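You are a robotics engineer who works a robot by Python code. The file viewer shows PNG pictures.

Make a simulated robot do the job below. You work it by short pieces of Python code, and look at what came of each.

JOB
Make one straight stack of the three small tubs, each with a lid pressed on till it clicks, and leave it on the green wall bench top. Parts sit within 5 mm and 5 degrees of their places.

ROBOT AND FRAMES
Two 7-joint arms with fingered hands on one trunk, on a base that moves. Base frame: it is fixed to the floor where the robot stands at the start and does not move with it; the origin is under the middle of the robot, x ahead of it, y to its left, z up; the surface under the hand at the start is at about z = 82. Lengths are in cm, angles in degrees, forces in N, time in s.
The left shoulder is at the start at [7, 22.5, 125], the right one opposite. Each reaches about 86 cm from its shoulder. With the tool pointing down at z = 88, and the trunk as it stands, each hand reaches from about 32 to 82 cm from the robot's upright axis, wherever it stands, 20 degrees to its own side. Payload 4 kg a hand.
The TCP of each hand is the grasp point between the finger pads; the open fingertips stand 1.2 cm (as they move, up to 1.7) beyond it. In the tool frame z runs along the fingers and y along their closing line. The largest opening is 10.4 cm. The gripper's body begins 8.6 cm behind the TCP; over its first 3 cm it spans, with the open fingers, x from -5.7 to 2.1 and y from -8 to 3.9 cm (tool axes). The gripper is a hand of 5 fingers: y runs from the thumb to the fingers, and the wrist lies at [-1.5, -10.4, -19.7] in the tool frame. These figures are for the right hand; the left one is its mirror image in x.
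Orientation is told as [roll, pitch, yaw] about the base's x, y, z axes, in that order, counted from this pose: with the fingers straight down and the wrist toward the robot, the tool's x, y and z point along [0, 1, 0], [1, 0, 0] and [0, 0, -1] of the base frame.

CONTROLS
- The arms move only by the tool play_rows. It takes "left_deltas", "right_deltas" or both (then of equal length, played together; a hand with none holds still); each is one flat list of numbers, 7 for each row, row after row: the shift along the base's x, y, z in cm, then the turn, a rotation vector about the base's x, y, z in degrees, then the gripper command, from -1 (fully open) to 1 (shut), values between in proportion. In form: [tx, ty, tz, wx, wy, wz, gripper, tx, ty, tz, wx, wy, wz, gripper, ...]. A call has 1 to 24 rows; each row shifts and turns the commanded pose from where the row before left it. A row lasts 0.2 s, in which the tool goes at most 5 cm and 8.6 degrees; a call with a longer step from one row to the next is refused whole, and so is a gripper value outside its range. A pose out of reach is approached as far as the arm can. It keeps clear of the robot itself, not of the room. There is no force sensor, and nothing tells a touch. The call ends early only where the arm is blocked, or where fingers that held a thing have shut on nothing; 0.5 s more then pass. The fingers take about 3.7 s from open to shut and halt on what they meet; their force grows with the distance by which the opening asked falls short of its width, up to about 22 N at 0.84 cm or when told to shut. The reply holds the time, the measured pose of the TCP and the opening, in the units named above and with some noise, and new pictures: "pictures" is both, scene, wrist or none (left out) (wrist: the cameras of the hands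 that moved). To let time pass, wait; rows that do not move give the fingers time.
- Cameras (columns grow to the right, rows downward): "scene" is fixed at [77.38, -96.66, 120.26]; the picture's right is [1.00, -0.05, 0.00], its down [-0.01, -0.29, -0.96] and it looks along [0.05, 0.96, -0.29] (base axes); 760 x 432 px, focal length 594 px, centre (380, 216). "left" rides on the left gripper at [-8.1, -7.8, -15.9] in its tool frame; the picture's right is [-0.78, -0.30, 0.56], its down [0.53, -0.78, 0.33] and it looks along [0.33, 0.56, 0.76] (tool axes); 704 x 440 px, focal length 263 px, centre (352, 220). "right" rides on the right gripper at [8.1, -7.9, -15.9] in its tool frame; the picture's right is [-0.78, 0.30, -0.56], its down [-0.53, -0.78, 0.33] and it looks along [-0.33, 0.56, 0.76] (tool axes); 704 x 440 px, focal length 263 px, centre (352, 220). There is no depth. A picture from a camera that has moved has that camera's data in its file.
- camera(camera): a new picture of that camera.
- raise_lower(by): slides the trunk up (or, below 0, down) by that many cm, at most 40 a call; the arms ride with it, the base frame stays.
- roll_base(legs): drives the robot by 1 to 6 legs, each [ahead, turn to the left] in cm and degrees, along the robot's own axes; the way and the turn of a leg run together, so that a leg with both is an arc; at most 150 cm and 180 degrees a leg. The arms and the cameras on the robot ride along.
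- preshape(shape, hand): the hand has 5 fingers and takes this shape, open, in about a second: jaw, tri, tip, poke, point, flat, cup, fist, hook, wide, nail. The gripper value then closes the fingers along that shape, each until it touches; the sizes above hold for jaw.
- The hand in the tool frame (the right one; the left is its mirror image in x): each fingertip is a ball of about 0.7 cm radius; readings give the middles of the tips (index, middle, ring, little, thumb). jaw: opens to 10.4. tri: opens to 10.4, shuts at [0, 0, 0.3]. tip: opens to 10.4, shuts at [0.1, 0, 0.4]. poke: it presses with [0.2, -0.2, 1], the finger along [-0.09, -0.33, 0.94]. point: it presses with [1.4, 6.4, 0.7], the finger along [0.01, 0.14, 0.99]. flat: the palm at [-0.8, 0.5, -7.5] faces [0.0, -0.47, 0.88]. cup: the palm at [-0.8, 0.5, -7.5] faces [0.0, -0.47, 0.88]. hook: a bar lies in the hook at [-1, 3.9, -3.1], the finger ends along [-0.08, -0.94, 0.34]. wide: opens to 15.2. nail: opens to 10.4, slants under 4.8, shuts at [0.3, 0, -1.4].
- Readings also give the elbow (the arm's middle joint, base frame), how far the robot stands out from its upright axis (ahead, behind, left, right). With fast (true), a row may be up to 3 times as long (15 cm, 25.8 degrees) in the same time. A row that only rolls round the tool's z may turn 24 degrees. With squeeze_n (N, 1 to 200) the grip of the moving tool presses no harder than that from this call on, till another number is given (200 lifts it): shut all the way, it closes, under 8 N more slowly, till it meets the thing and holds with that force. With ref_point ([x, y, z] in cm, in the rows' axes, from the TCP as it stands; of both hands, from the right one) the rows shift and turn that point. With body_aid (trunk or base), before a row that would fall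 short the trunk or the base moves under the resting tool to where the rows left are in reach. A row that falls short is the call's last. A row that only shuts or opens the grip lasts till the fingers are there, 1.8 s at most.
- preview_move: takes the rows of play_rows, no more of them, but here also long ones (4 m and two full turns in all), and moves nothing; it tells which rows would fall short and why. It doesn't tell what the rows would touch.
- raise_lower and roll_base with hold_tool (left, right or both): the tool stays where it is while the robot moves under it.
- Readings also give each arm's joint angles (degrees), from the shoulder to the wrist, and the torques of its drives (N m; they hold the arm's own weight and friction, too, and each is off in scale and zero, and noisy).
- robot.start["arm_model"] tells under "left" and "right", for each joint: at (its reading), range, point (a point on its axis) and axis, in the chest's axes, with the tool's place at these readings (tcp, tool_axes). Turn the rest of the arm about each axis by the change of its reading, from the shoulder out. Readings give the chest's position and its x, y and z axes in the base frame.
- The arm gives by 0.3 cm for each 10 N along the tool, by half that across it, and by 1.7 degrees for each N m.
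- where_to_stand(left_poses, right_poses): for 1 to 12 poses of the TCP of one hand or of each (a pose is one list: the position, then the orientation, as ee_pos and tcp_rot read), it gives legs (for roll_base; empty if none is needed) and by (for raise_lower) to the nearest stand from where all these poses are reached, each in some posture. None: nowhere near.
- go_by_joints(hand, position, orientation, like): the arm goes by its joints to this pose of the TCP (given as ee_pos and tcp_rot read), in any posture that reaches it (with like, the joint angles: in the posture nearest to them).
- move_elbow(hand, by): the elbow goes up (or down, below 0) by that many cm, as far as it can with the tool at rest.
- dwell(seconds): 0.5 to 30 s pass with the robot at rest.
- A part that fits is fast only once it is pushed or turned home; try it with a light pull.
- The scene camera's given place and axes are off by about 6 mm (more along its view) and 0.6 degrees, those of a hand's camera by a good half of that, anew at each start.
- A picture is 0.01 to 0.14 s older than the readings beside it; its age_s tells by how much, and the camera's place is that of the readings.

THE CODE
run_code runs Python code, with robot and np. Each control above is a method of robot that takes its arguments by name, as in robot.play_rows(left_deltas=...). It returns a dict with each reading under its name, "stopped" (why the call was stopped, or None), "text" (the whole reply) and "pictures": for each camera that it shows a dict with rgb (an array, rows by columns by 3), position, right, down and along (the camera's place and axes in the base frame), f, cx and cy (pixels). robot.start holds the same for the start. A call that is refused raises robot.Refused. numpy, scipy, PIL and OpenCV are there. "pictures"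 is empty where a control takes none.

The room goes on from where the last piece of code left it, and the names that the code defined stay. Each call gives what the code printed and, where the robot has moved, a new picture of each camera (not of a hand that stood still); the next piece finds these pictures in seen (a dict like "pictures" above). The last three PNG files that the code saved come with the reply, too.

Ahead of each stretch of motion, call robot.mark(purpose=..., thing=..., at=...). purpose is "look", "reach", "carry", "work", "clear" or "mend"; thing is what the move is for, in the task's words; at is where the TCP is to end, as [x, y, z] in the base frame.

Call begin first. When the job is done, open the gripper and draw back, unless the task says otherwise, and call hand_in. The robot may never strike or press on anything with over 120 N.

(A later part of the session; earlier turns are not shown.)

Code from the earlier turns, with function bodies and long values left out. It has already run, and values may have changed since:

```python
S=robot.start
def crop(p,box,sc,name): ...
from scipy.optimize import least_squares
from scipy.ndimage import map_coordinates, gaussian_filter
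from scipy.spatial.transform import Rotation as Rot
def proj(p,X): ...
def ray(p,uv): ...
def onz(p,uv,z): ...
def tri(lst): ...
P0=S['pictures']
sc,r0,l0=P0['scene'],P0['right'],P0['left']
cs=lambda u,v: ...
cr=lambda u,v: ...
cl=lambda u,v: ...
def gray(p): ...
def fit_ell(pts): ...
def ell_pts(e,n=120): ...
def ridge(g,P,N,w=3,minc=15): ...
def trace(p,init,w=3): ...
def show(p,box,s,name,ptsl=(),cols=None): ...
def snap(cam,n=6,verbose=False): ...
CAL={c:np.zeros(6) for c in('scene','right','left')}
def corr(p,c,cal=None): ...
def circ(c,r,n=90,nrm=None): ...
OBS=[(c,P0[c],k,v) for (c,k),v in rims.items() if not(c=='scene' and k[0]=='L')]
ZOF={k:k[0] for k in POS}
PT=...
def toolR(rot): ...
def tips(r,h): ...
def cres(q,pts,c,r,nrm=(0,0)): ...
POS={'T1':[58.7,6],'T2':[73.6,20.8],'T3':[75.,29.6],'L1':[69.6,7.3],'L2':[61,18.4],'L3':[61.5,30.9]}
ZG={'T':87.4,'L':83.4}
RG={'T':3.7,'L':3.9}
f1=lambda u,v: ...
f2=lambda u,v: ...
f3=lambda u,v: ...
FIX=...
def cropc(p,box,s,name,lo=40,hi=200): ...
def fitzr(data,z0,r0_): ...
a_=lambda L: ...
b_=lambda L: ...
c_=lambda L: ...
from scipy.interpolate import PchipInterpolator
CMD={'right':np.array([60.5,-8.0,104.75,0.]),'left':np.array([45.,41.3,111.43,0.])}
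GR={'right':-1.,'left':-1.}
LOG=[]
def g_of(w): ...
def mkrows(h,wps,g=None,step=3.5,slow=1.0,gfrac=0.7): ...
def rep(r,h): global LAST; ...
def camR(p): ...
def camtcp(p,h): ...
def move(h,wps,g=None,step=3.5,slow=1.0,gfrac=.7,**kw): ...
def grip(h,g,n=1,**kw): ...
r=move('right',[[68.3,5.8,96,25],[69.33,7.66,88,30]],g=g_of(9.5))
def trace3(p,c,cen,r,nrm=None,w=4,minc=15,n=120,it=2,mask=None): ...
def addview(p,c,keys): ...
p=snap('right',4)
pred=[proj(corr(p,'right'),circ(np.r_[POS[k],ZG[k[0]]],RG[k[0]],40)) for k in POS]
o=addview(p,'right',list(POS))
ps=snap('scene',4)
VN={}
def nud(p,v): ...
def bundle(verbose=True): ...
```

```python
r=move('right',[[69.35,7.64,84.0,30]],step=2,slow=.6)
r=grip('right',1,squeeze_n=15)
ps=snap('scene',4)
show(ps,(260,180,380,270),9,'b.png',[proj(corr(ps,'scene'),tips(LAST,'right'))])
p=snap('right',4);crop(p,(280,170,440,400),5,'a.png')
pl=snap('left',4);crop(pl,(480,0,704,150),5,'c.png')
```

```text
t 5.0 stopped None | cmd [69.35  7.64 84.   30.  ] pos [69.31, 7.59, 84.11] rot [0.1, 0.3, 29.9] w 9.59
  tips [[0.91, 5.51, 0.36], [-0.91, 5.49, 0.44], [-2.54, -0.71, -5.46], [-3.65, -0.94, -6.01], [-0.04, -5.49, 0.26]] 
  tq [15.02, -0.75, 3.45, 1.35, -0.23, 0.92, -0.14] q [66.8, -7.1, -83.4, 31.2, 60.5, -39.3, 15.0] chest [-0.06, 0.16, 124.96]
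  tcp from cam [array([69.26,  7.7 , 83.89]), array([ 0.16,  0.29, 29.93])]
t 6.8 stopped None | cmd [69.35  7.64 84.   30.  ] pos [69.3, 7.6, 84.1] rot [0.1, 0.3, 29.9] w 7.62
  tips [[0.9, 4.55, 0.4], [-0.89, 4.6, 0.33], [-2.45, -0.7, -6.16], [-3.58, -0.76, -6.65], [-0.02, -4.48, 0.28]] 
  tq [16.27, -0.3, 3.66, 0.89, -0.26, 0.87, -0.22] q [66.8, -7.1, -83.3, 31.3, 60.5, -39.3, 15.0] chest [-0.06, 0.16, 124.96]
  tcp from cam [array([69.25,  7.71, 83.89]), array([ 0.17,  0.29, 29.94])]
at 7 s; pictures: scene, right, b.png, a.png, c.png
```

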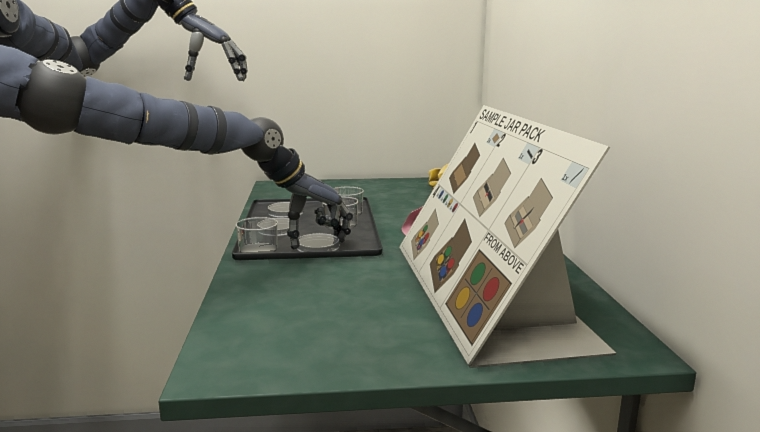

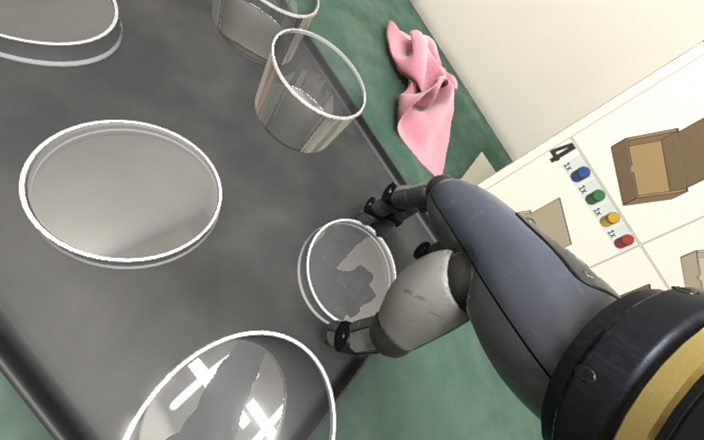

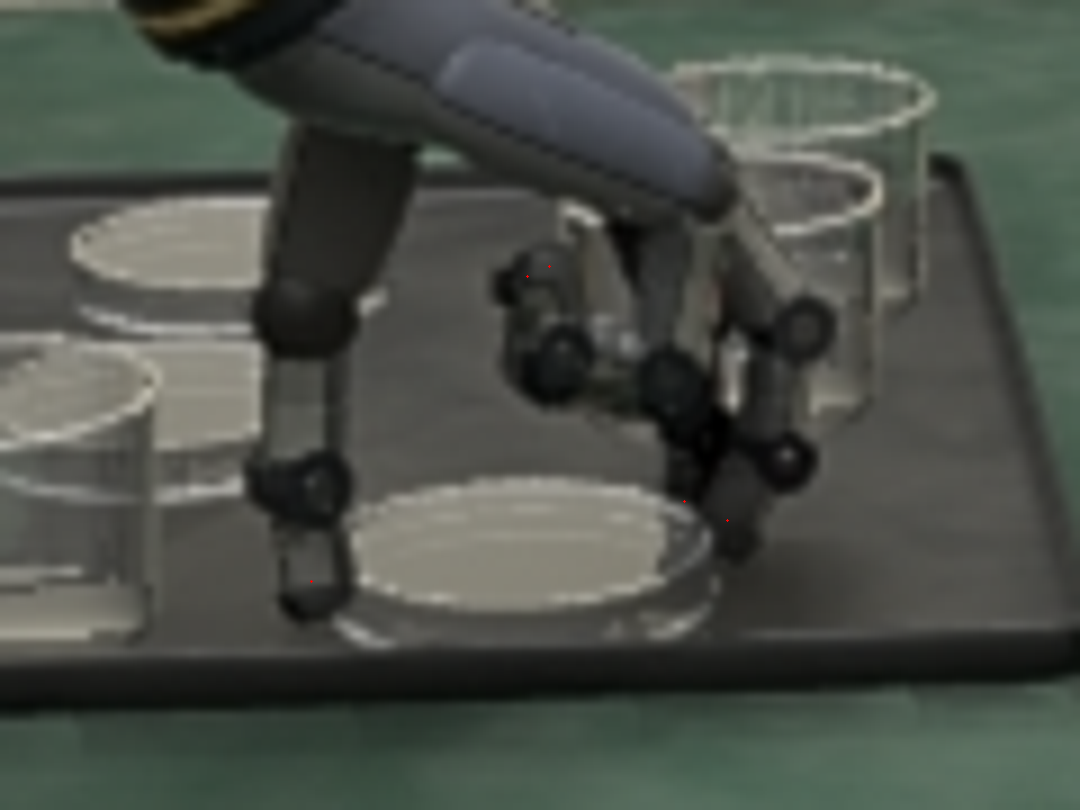

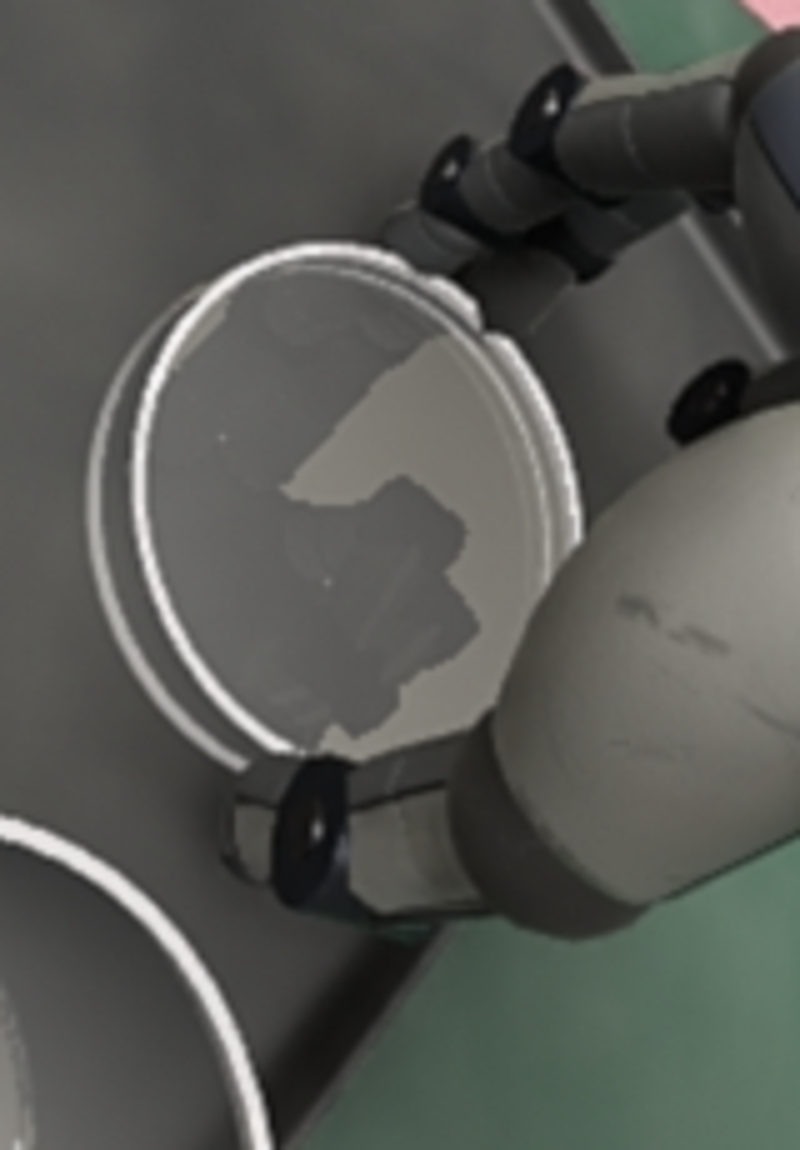

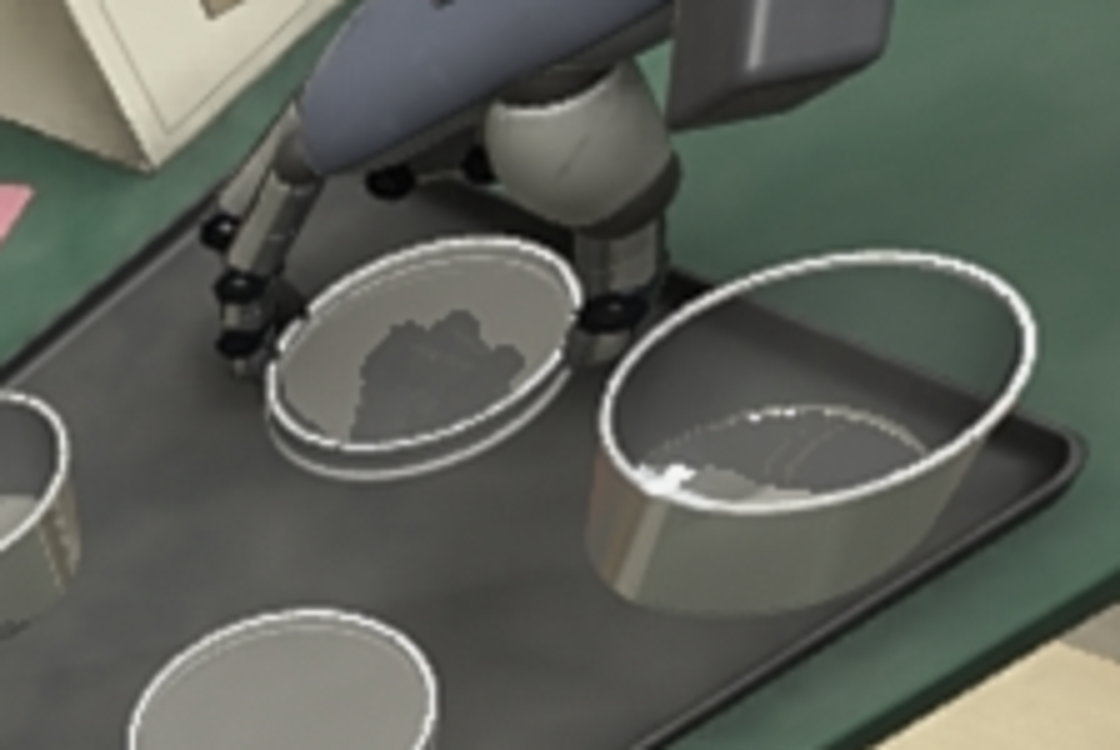

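```python
def fitc(views,cen,r,tilt=False,z=None,w=4,minc=15,pr=True,nrm=None,masks=None):
    cen=np.array(cen,float);nr=np.zeros(2) if nrm is None else np.array(nrm)
    for ww in (w,2):
        D=[(corr(p,c),trace3(p,c,cen,r,nr,w=ww,minc=minc,mask=None if masks is None else masks[i])) for i,(p,c) in enumerate(views)]
        def f(x):
            return np.concatenate([cres(q,pts,x[:3],r,x[3:]) for q,pts in D if len(pts)>5]+[x[3:]*(1 if tilt else 1e4),[0 if z is None else (x[2]-z)*1e3]])
        x0=np.r_[cen,nr if tilt else [0,0]]
        if z is not None:x0[2]=z
        s=least_squares(f,x0,loss='soft_l1',f_scale=.3);cen=s.x[:3];nr=s.x[3:]
    if pr: print('  c',np.round(cen,2),'slope deg',np.round(np.degrees(nr),1),'n',[len(d[1]) for d in D],'rms',np.round(s.fun[:-3].std(),2))
    return cen,nr,[d[1] for d in D]
fitc([(p,'right')],[69.4,7.8,83.75],3.85);fitc([(pl,'left')],[69.4,7.8,83.75],3.85);fitc([(p,'right'),(pl,'left')],[69.4,7.8,83.75],3.85,True)
addview(p,'right',['T1','T2','L2','L3'])
robot.mark(purpose='carry',thing='first lid',at=[58.65,6.35,88.2])
r=move('right',[[69.3,7.63,87.5,30],[67.5,7.4,90.5,30],[62,6.8,91,30],[58.65,6.35,90,30]],step=2.5,slow=.6)
p=snap('right',4);pl=snap('left',4);ps=snap('scene',4)
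crop(p,(260,170,440,400),5,'a.png');crop(pl,(560,0,704,150),7,'c.png');crop(ps,(210,160,330,270),9,'b.png')
```

```text
c [69.45  7.93 83.54] slope deg [-0. -0.] n [79] rms 0.16
  c [69.64  7.9  83.67] slope deg [-0. -0.] n [107] rms 0.2
  c [69.35  7.94 83.74] slope deg [-1.2 -0.5] n [79, 107] rms 0.74
t 8.9 stopped None | cmd [58.65  6.35 90.   30.  ] pos [58.62, 6.43, 90.1] rot [0.1, 0.2, 29.8] w 7.62
  tips [[0.9, 4.55, 0.4], [-0.89, 4.6, 0.33], [-2.49, -0.41, -6.63], [-3.67, -0.53, -7.08], [-0.02, -4.48, 0.28]] 
  tq [13.58, 1.09, 6.66, 0.82, -0.72, 0.5, -0.26] q [69.9, 13.3, -88.7, 81.5, 44.2, -56.9, 48.7] chest [-0.07, 0.16, 124.95]
  tcp from cam [array([58.54,  6.54, 89.94]), array([ 0.15,  0.3 , 29.82])]
at 9 s; pictures: scene, right, a.png, c.png, b.png
```

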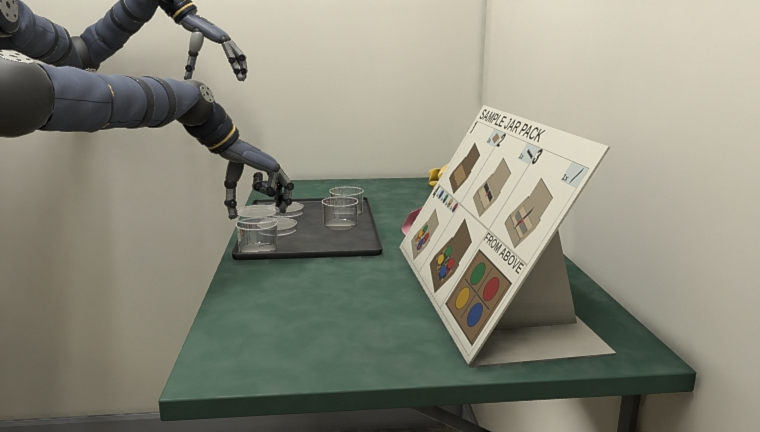

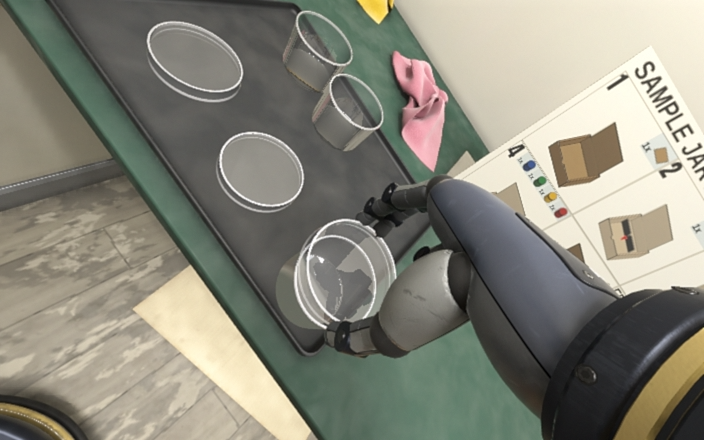

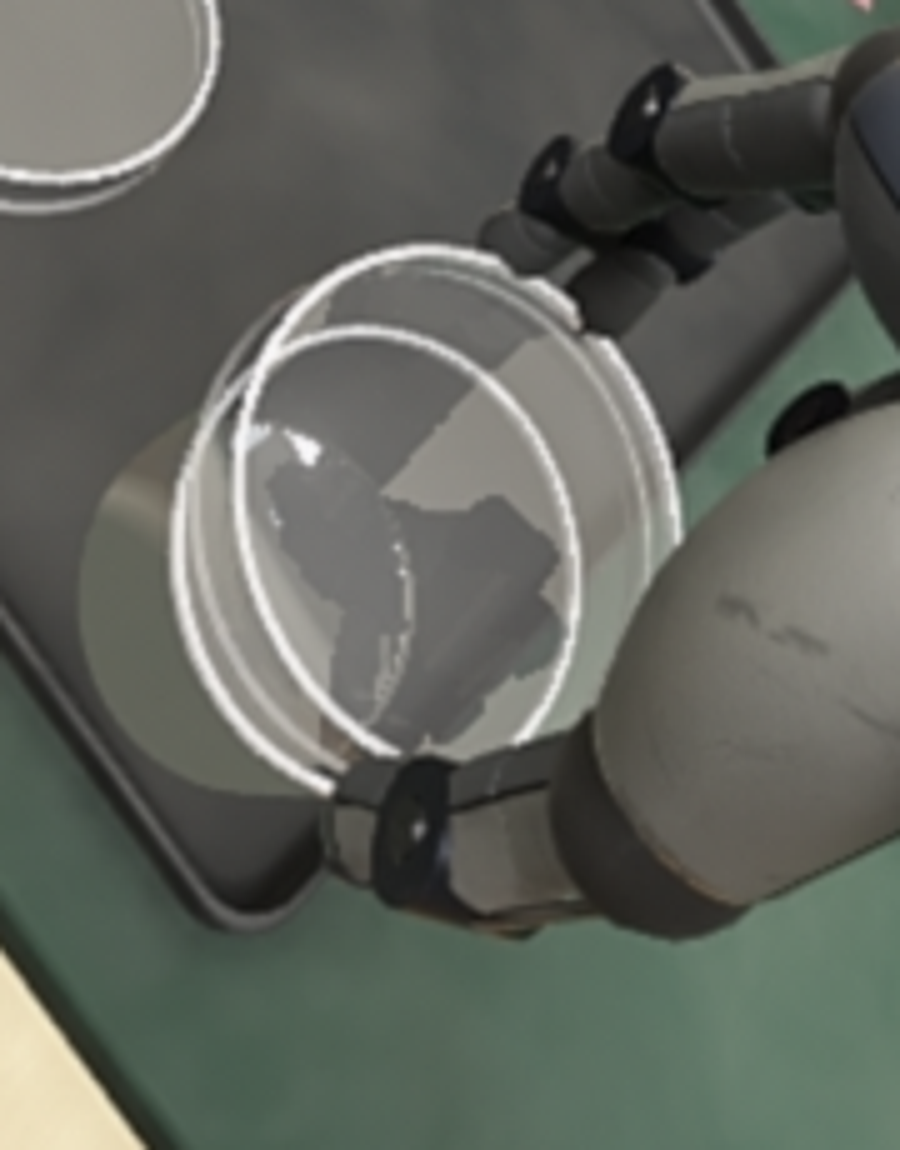

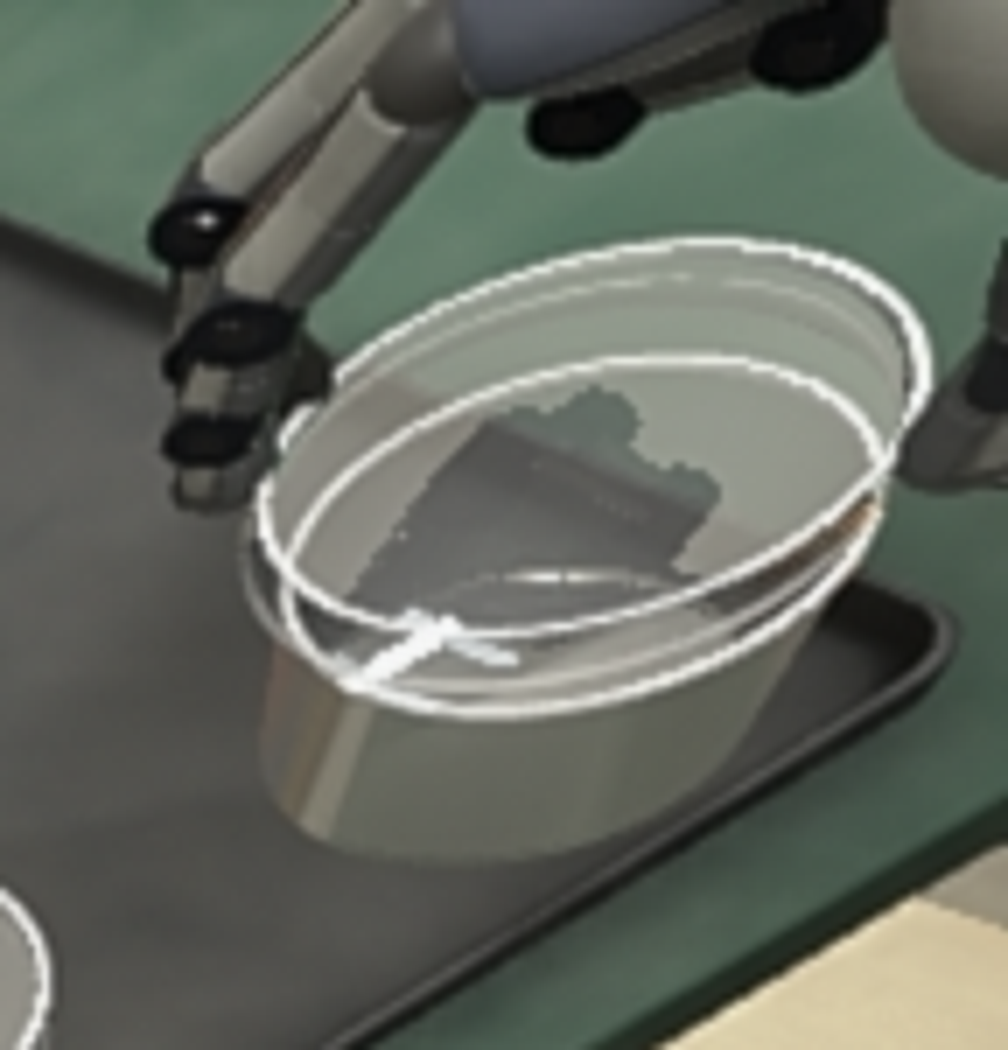

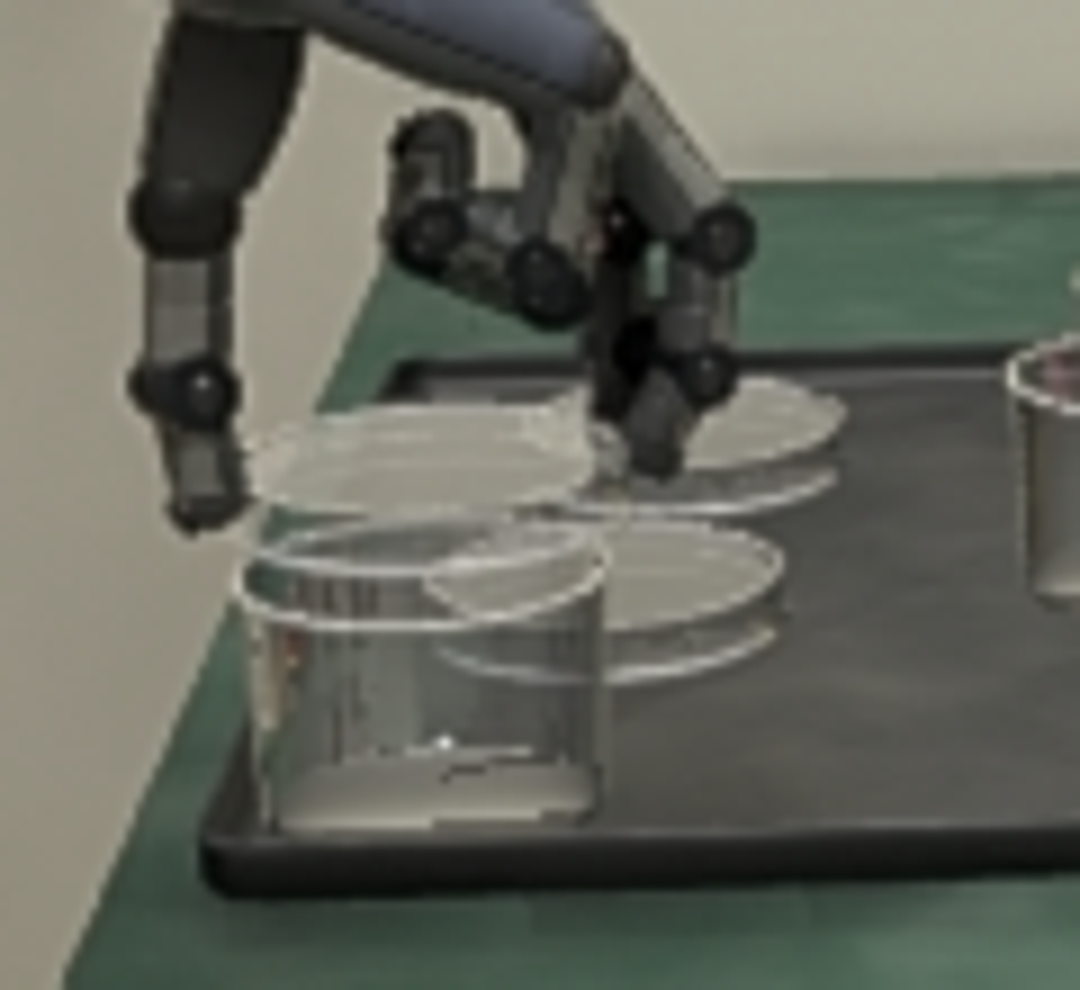

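```python
addview(p,'right',['T1','T2','T3','L2','L3']);bundle()
pn=nud(p,VN[id(p)]);pln=nud(pl,VN[id(l0)])
T=np.r_[POS['T1'],ZG['T']];L=T+[0,0,2.15]
print('tub');fitc([(pn,'right')],T,RG['T'],w=2);fitc([(pln,'left')],T,RG['T'],w=2);_,_,o1=fitc([(pn,'right'),(pln,'left')],T,RG['T'],True,w=2)
print('lid');fitc([(pn,'right')],L,RG['L'],minc=30);fitc([(pln,'left')],L,RG['L'],minc=30);_,_,o2=fitc([(pn,'right'),(pln,'left')],L,RG['L'],True,minc=30)
show(p,(260,170,440,400),5,'a.png',[o1[0],o2[0]]);show(pl,(560,0,704,150),7,'c.png',[o1[1],o2[1]])
```

```text
left L3 120 [-0.16  0.18]
scene T3 115 [-0.03  0.43]
right T2 120 [0.07 0.27]
right T1 37 [-1.67  0.83]
right T2 78 [0.27 0.26]
right T3 69 [0.17 0.23]
right L2 81 [0.   0.61]
right L3 63 [-0.1   0.23]
fix scene [-0.4 -0.1]; fix scene [-0.3 -0.1]; fix scene [-2.2 -0.3]; fix right [-1.2  0.6]; fix right [-1.6  0.7]; fix right [-1.2  0.7]; fix right [ 1.9 -2.8]; fix left [0.  0.7]; fix left [-0.1  0. ]; fix left [-1.2  0.3]; fix left [-2.5 -3. ]; 
scene [-0.91  0.53 -0.05 -0.09 -0.48 -0.28] +- [0.37 0.23 0.46 0.11 0.17 0.14]
right [-0.68 -0.25  0.    0.23 -0.05  0.23] +- [0.07 0.06 0.1  0.1  0.09 0.12]
left [-0.05 -0.01 -0.1  -0.16 -0.07  0.35] +- [0.09 0.08 0.13 0.15 0.14 0.13]
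T1 [58.64  6.46] +- [0.08 0.07]
T2 [73.33 21.12] +- [0.11 0.07]
T3 [74.55 29.69] +- [0.12 0.08]
L1 [69.38  7.79] +- [0.1  0.07]
L2 [60.6  18.54] +- [0.09 0.06]
L3 [60.94 30.99] +- [0.1  0.07]
T 87.61 +- 0.11
L 83.69 +- 0.12
T 3.65 +- 0.01
L 3.85 +- 0.01
[array([-0.09,  0.  , -0.04,  0.05,  0.11,  0.06]), array([-0.04, -0.04, -0.02, -0.01,  0.03, -0.01]), array([ 0.06, -0.01, -0.04,  0.01,  0.04,  0.05]), array([ 0.11, -0.01,  0.03, -0.04, -0.03,  0.02]), array([-0.08,  0.05,  0.11,  0.05, -0.42, -0.3 ])]
tub
  c [58.38  6.49 87.65] slope deg [-0. -0.] n [98] rms 0.19
  c [58.57  6.55 87.71] slope deg [-0. -0.] n [112] rms 0.17
  c [58.6   6.47 87.53] slope deg [-2.  -1.1] n [72, 110] rms 0.49
lid
  c [58.67  6.76 89.95] slope deg [ 0. -0.] n [78] rms 0.15
  c [58.85  6.79 89.97] slope deg [-0. -0.] n [105] rms 0.2
  c [58.77  6.76 89.87] slope deg [ 0.5 -0.7] n [79, 105] rms 0.64
at 9 s; pictures: a.png, c.png
```

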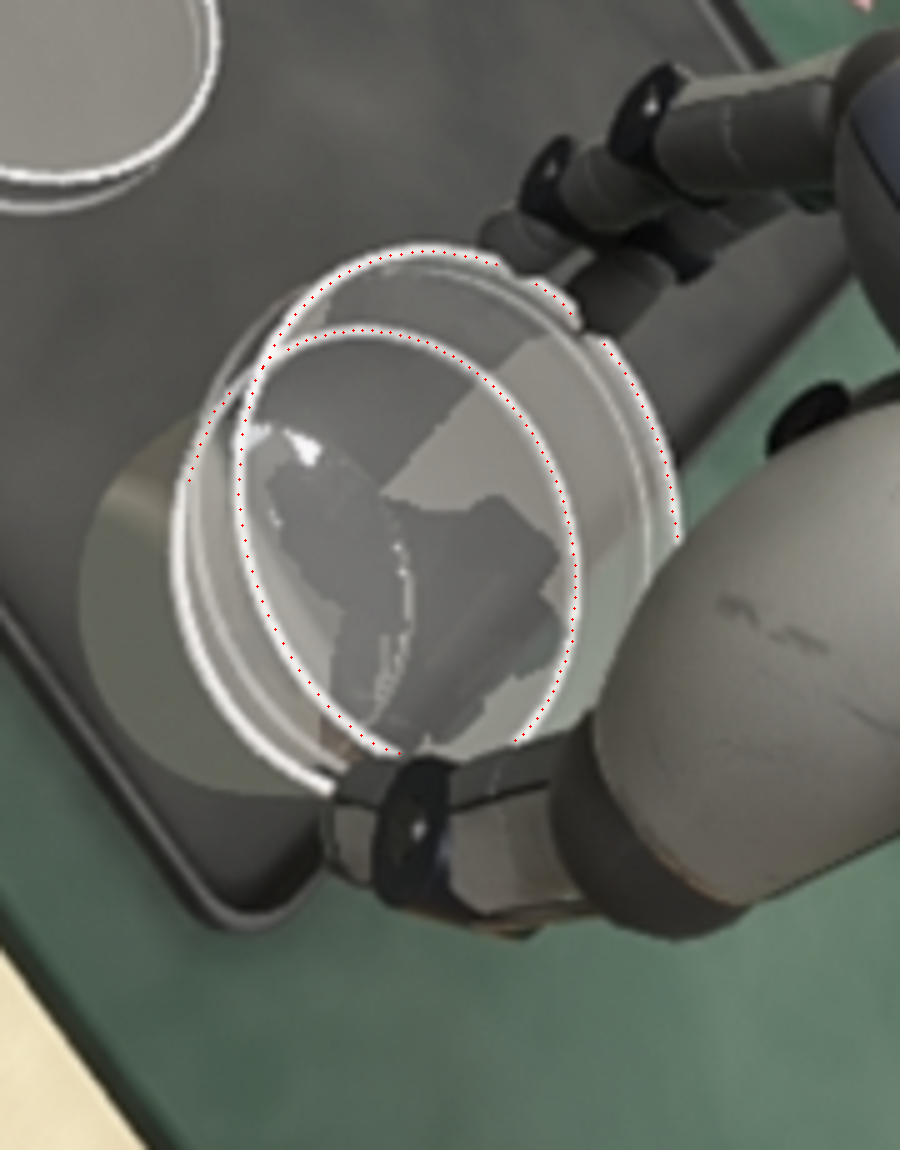

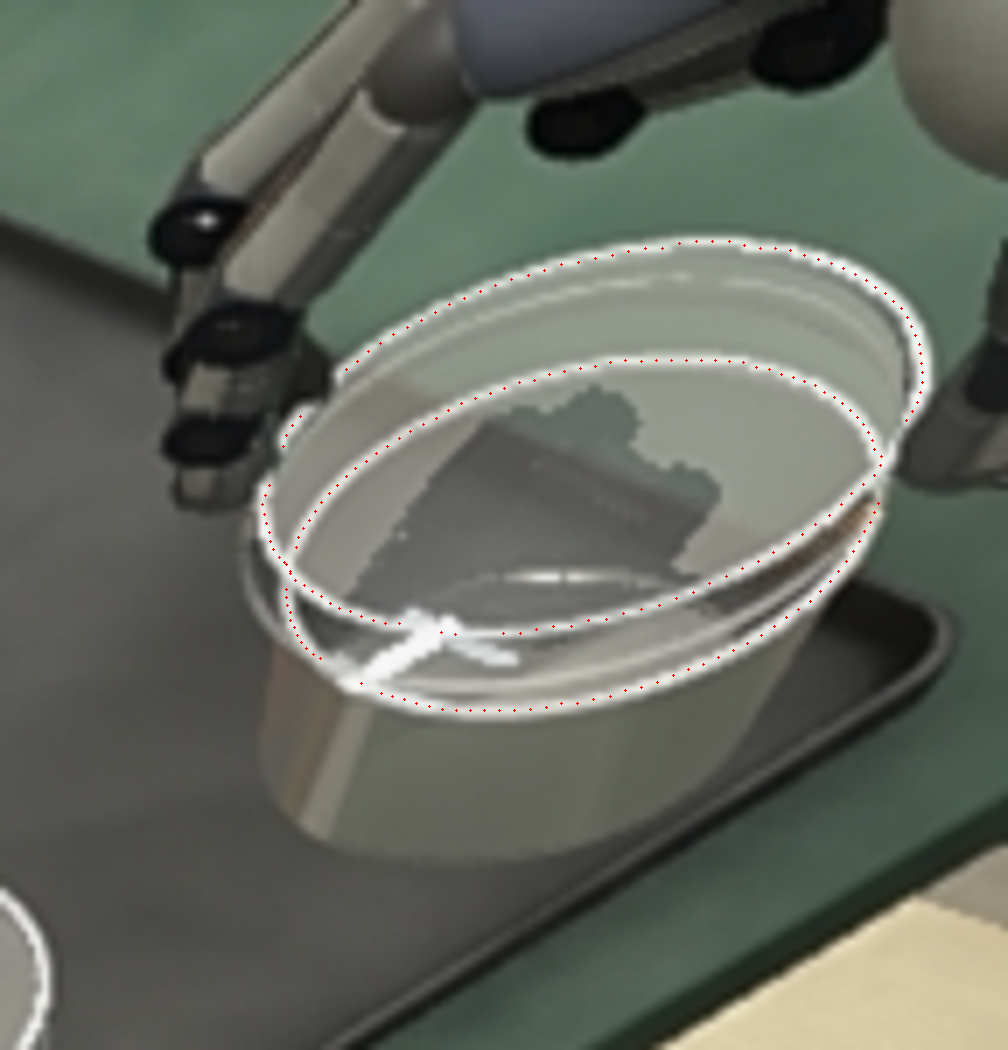

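```python
OBS[:]=[o for o in OBS if o[1] is not p]
p_hover1=p
def rel(views,T,L,w=2,tilt=False):
    out=[]
    for v in views:
        t,_,a=fitc([v],T,RG['T'],w=w,pr=False,minc=20);l,n,b=fitc([v],L,RG['L'],w=w,minc=30,pr=False,tilt=tilt)
        print(v[1],'tub',np.round(t,2),len(a[0]),'lid',np.round(l,2),len(b[0]),'d',np.round(l-t,2),np.round(np.degrees(n),1));out.append((a[0],b[0]))
    return out
def look1():
    global p,pl,ps
    p=snap('right',4);pl=snap('left',4);ps=snap('scene',4)
    crop(p,(260,190,420,370),6,'a.png');crop(pl,(570,20,704,140),8,'c.png');crop(ps,(215,180,305,265),11,'b.png')
r=move('right',[[58.37,6.1,89.3,30],[58.37,6.1,88.5,30]],step=.6,slow=.4,squeeze_n=200)
look1()
fitc([(nud(pl,VN[id(l0)]),'left')],[58.57,6.55,88.5],RG['L'],minc=30)
```

```text
t 10.0 stopped None | cmd [58.37  6.1  88.5  30.  ] pos [58.3, 6.33, 88.49] rot [0.1, 0.3, 29.9] w 7.34
  tips [[0.9, 4.55, 0.4], [-0.89, 4.6, 0.33], [-2.49, -0.41, -6.63], [-3.67, -0.53, -7.08], [-0.07, -4.35, 0.36]] 
  tq [12.96, 0.46, 6.33, 1.25, -0.79, 0.62, -0.22] q [68.3, 13.3, -89.1, 80.9, 42.8, -55.7, 48.8] chest [-0.06, 0.16, 124.95]
  tcp from cam [array([58.35,  6.25, 88.47]), array([ 0.2 ,  0.34, 29.9 ])]
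  c [58.46  6.53 88.43] slope deg [-0. -0.] n [81] rms 0.23
at 10 s; pictures: scene, right, a.png, c.png, b.png
```

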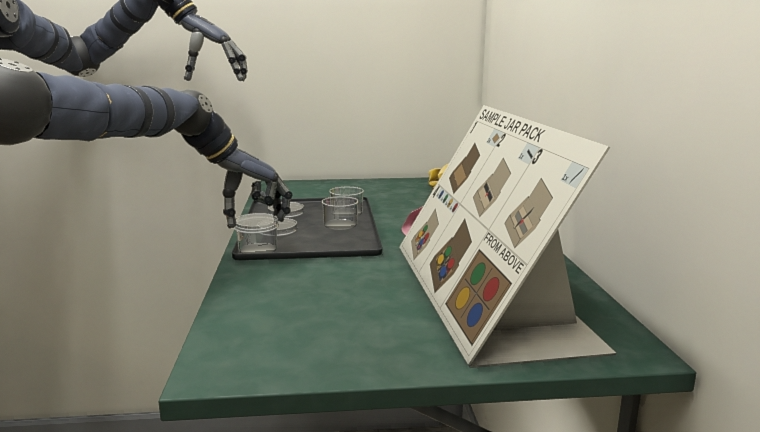

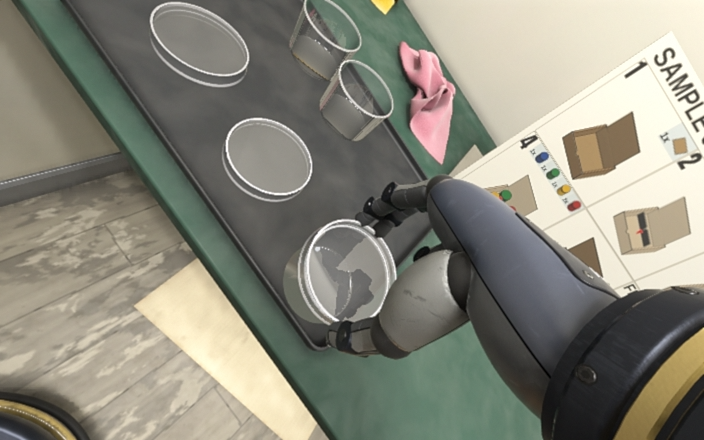

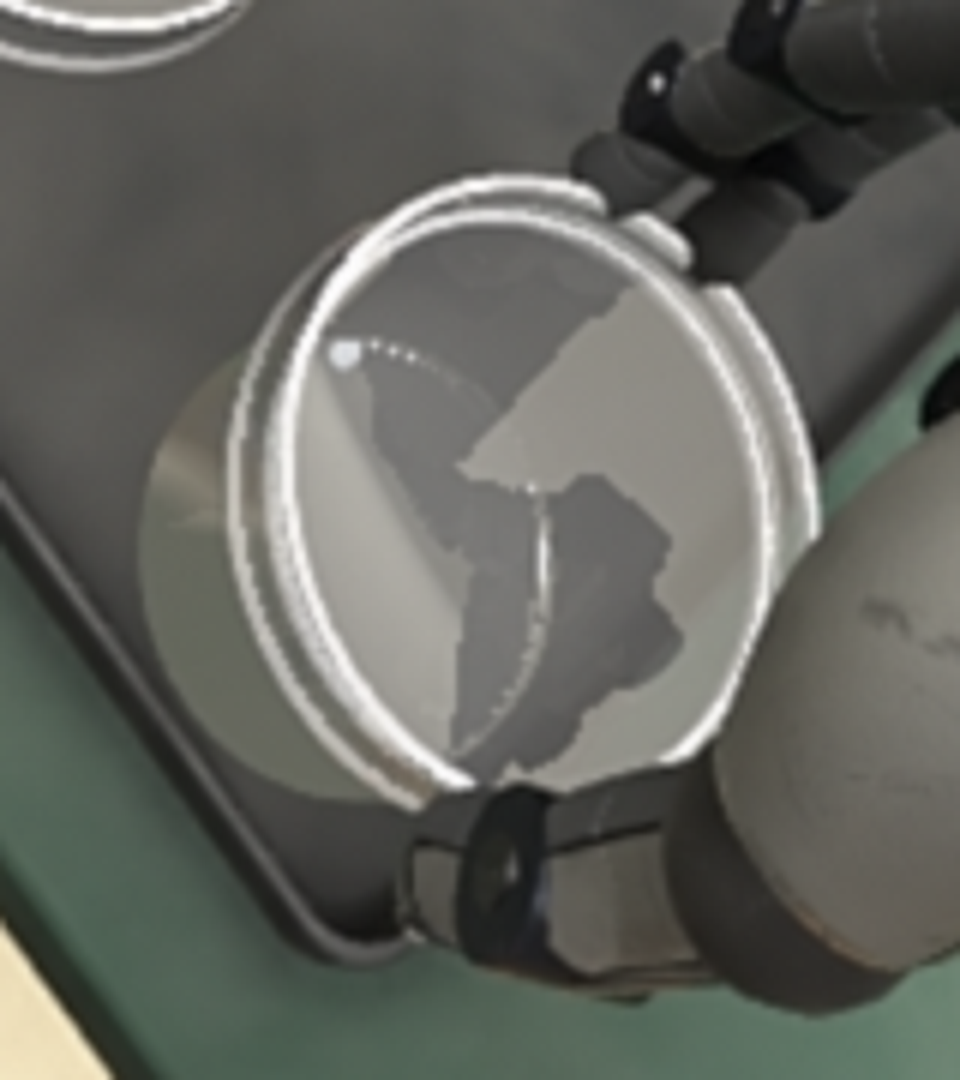

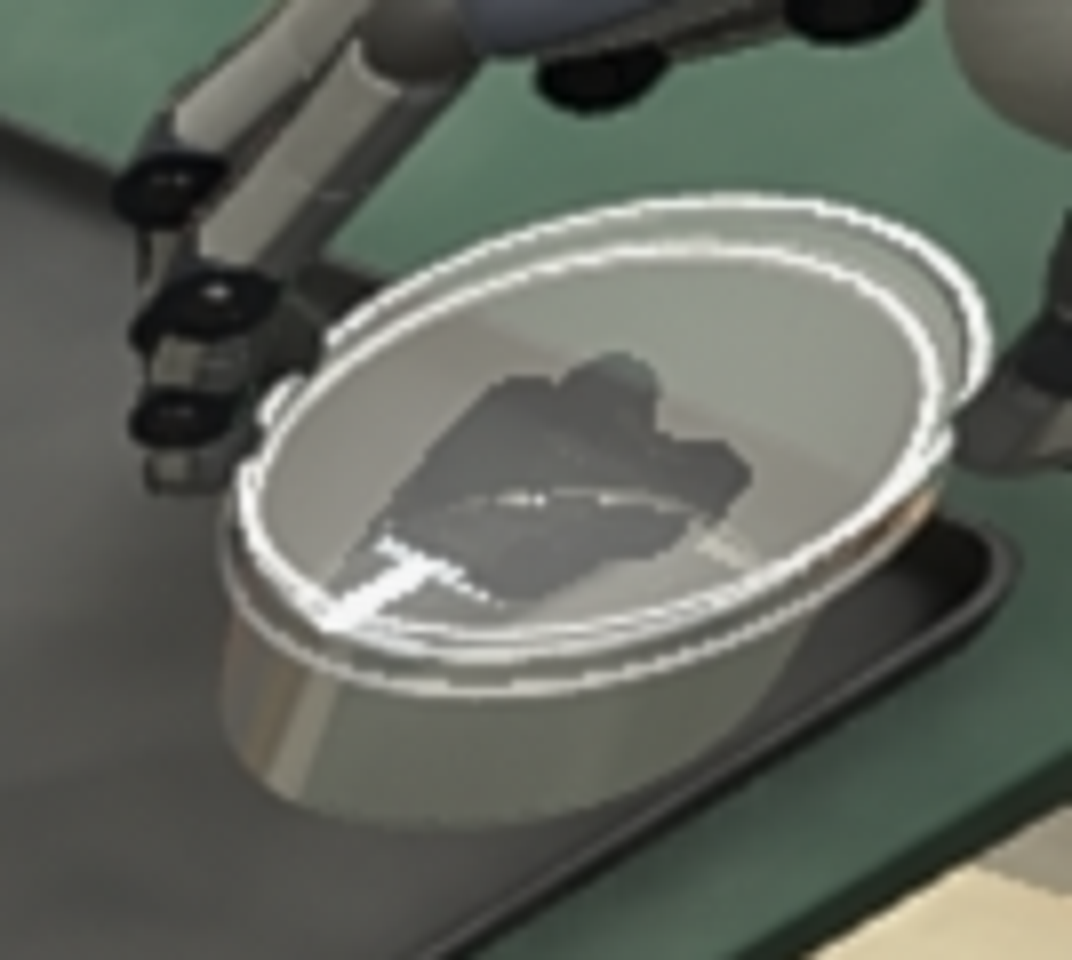

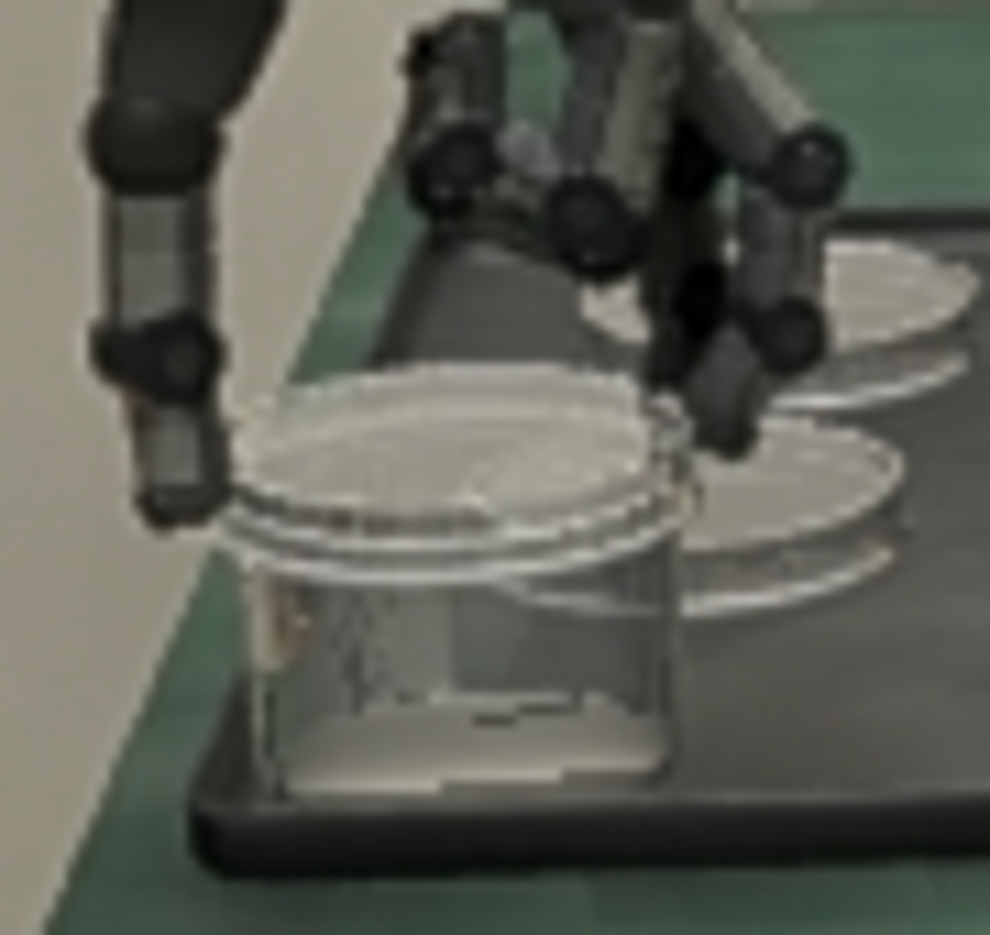

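```python
def fk(h,q):
    m=S['arm_model'][h];P=np.array(m['point'],float);Ax=np.array(m['axis'],float);t=np.array(m['tcp'],float)
    for i in range(7):
        R=Rot.from_rotvec(Ax[i]/np.linalg.norm(Ax[i])*np.radians(q[i]-m['at'][i])).as_matrix()
        P[i+1:]=(P[i+1:]-P[i])@R.T+P[i];Ax[i+1:]=Ax[i+1:]@R.T;t=R@(t-P[i])+P[i]
    return t,np.cross(Ax,(t-P)/100)
def force(h,r,r0_):
    t,J=fk(h,r[h+'_joint angles']);dt=np.array(r[h+'_joint torques'])-r0_[h+'_joint torques']
    return np.linalg.lstsq(J,dt,rcond=None)[0]
def down(h,dz,n,ref,dxy=(0,0)):
    r=robot.play_rows(**{h+'_deltas':[dxy[0]/n,dxy[1]/n,-dz/n,0,0,0,GR[h]]*n},pictures='wrist');CMD[h][:3]+=[dxy[0],dxy[1],-dz];rep(r,h)
    print('  F',np.round(force(h,r,ref),1));return r
ref=LAST
r=down('right',1.2,4,ref)
look1()
fitc([(nud(pl,VN[id(l0)]),'left')],[58.5,6.55,88.1],RG['L'],minc=30)
```

```text
t 11.1 stopped None | cmd [58.37  6.1  87.3  30.  ] pos [58.41, 6.3, 88.2] rot [0.2, -0.3, 30.1] w 7.22
  tips [[0.9, 4.49, 0.41], [-0.88, 4.43, 0.46], [-2.49, -0.41, -6.63], [-3.67, -0.53, -7.08], [0.06, -4.44, 0.27]] 
  tq [7.88, 1.25, 2.09, -0.31, 0.28, -0.05, -0.15] q [67.6, 13.2, -89.0, 80.3, 41.8, -54.7, 48.8] chest [-0.15, -0.03, 124.97]
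  tcp from cam [array([58.45,  6.37, 88.11]), array([ 0.29, -0.39, 30.  ])]
  F [  0.4   0.6 -10.7]
  c [58.75  6.41 88.07] slope deg [ 0. -0.] n [92] rms 0.31
at 11 s; pictures: scene, right, a.png, c.png, b.png
```

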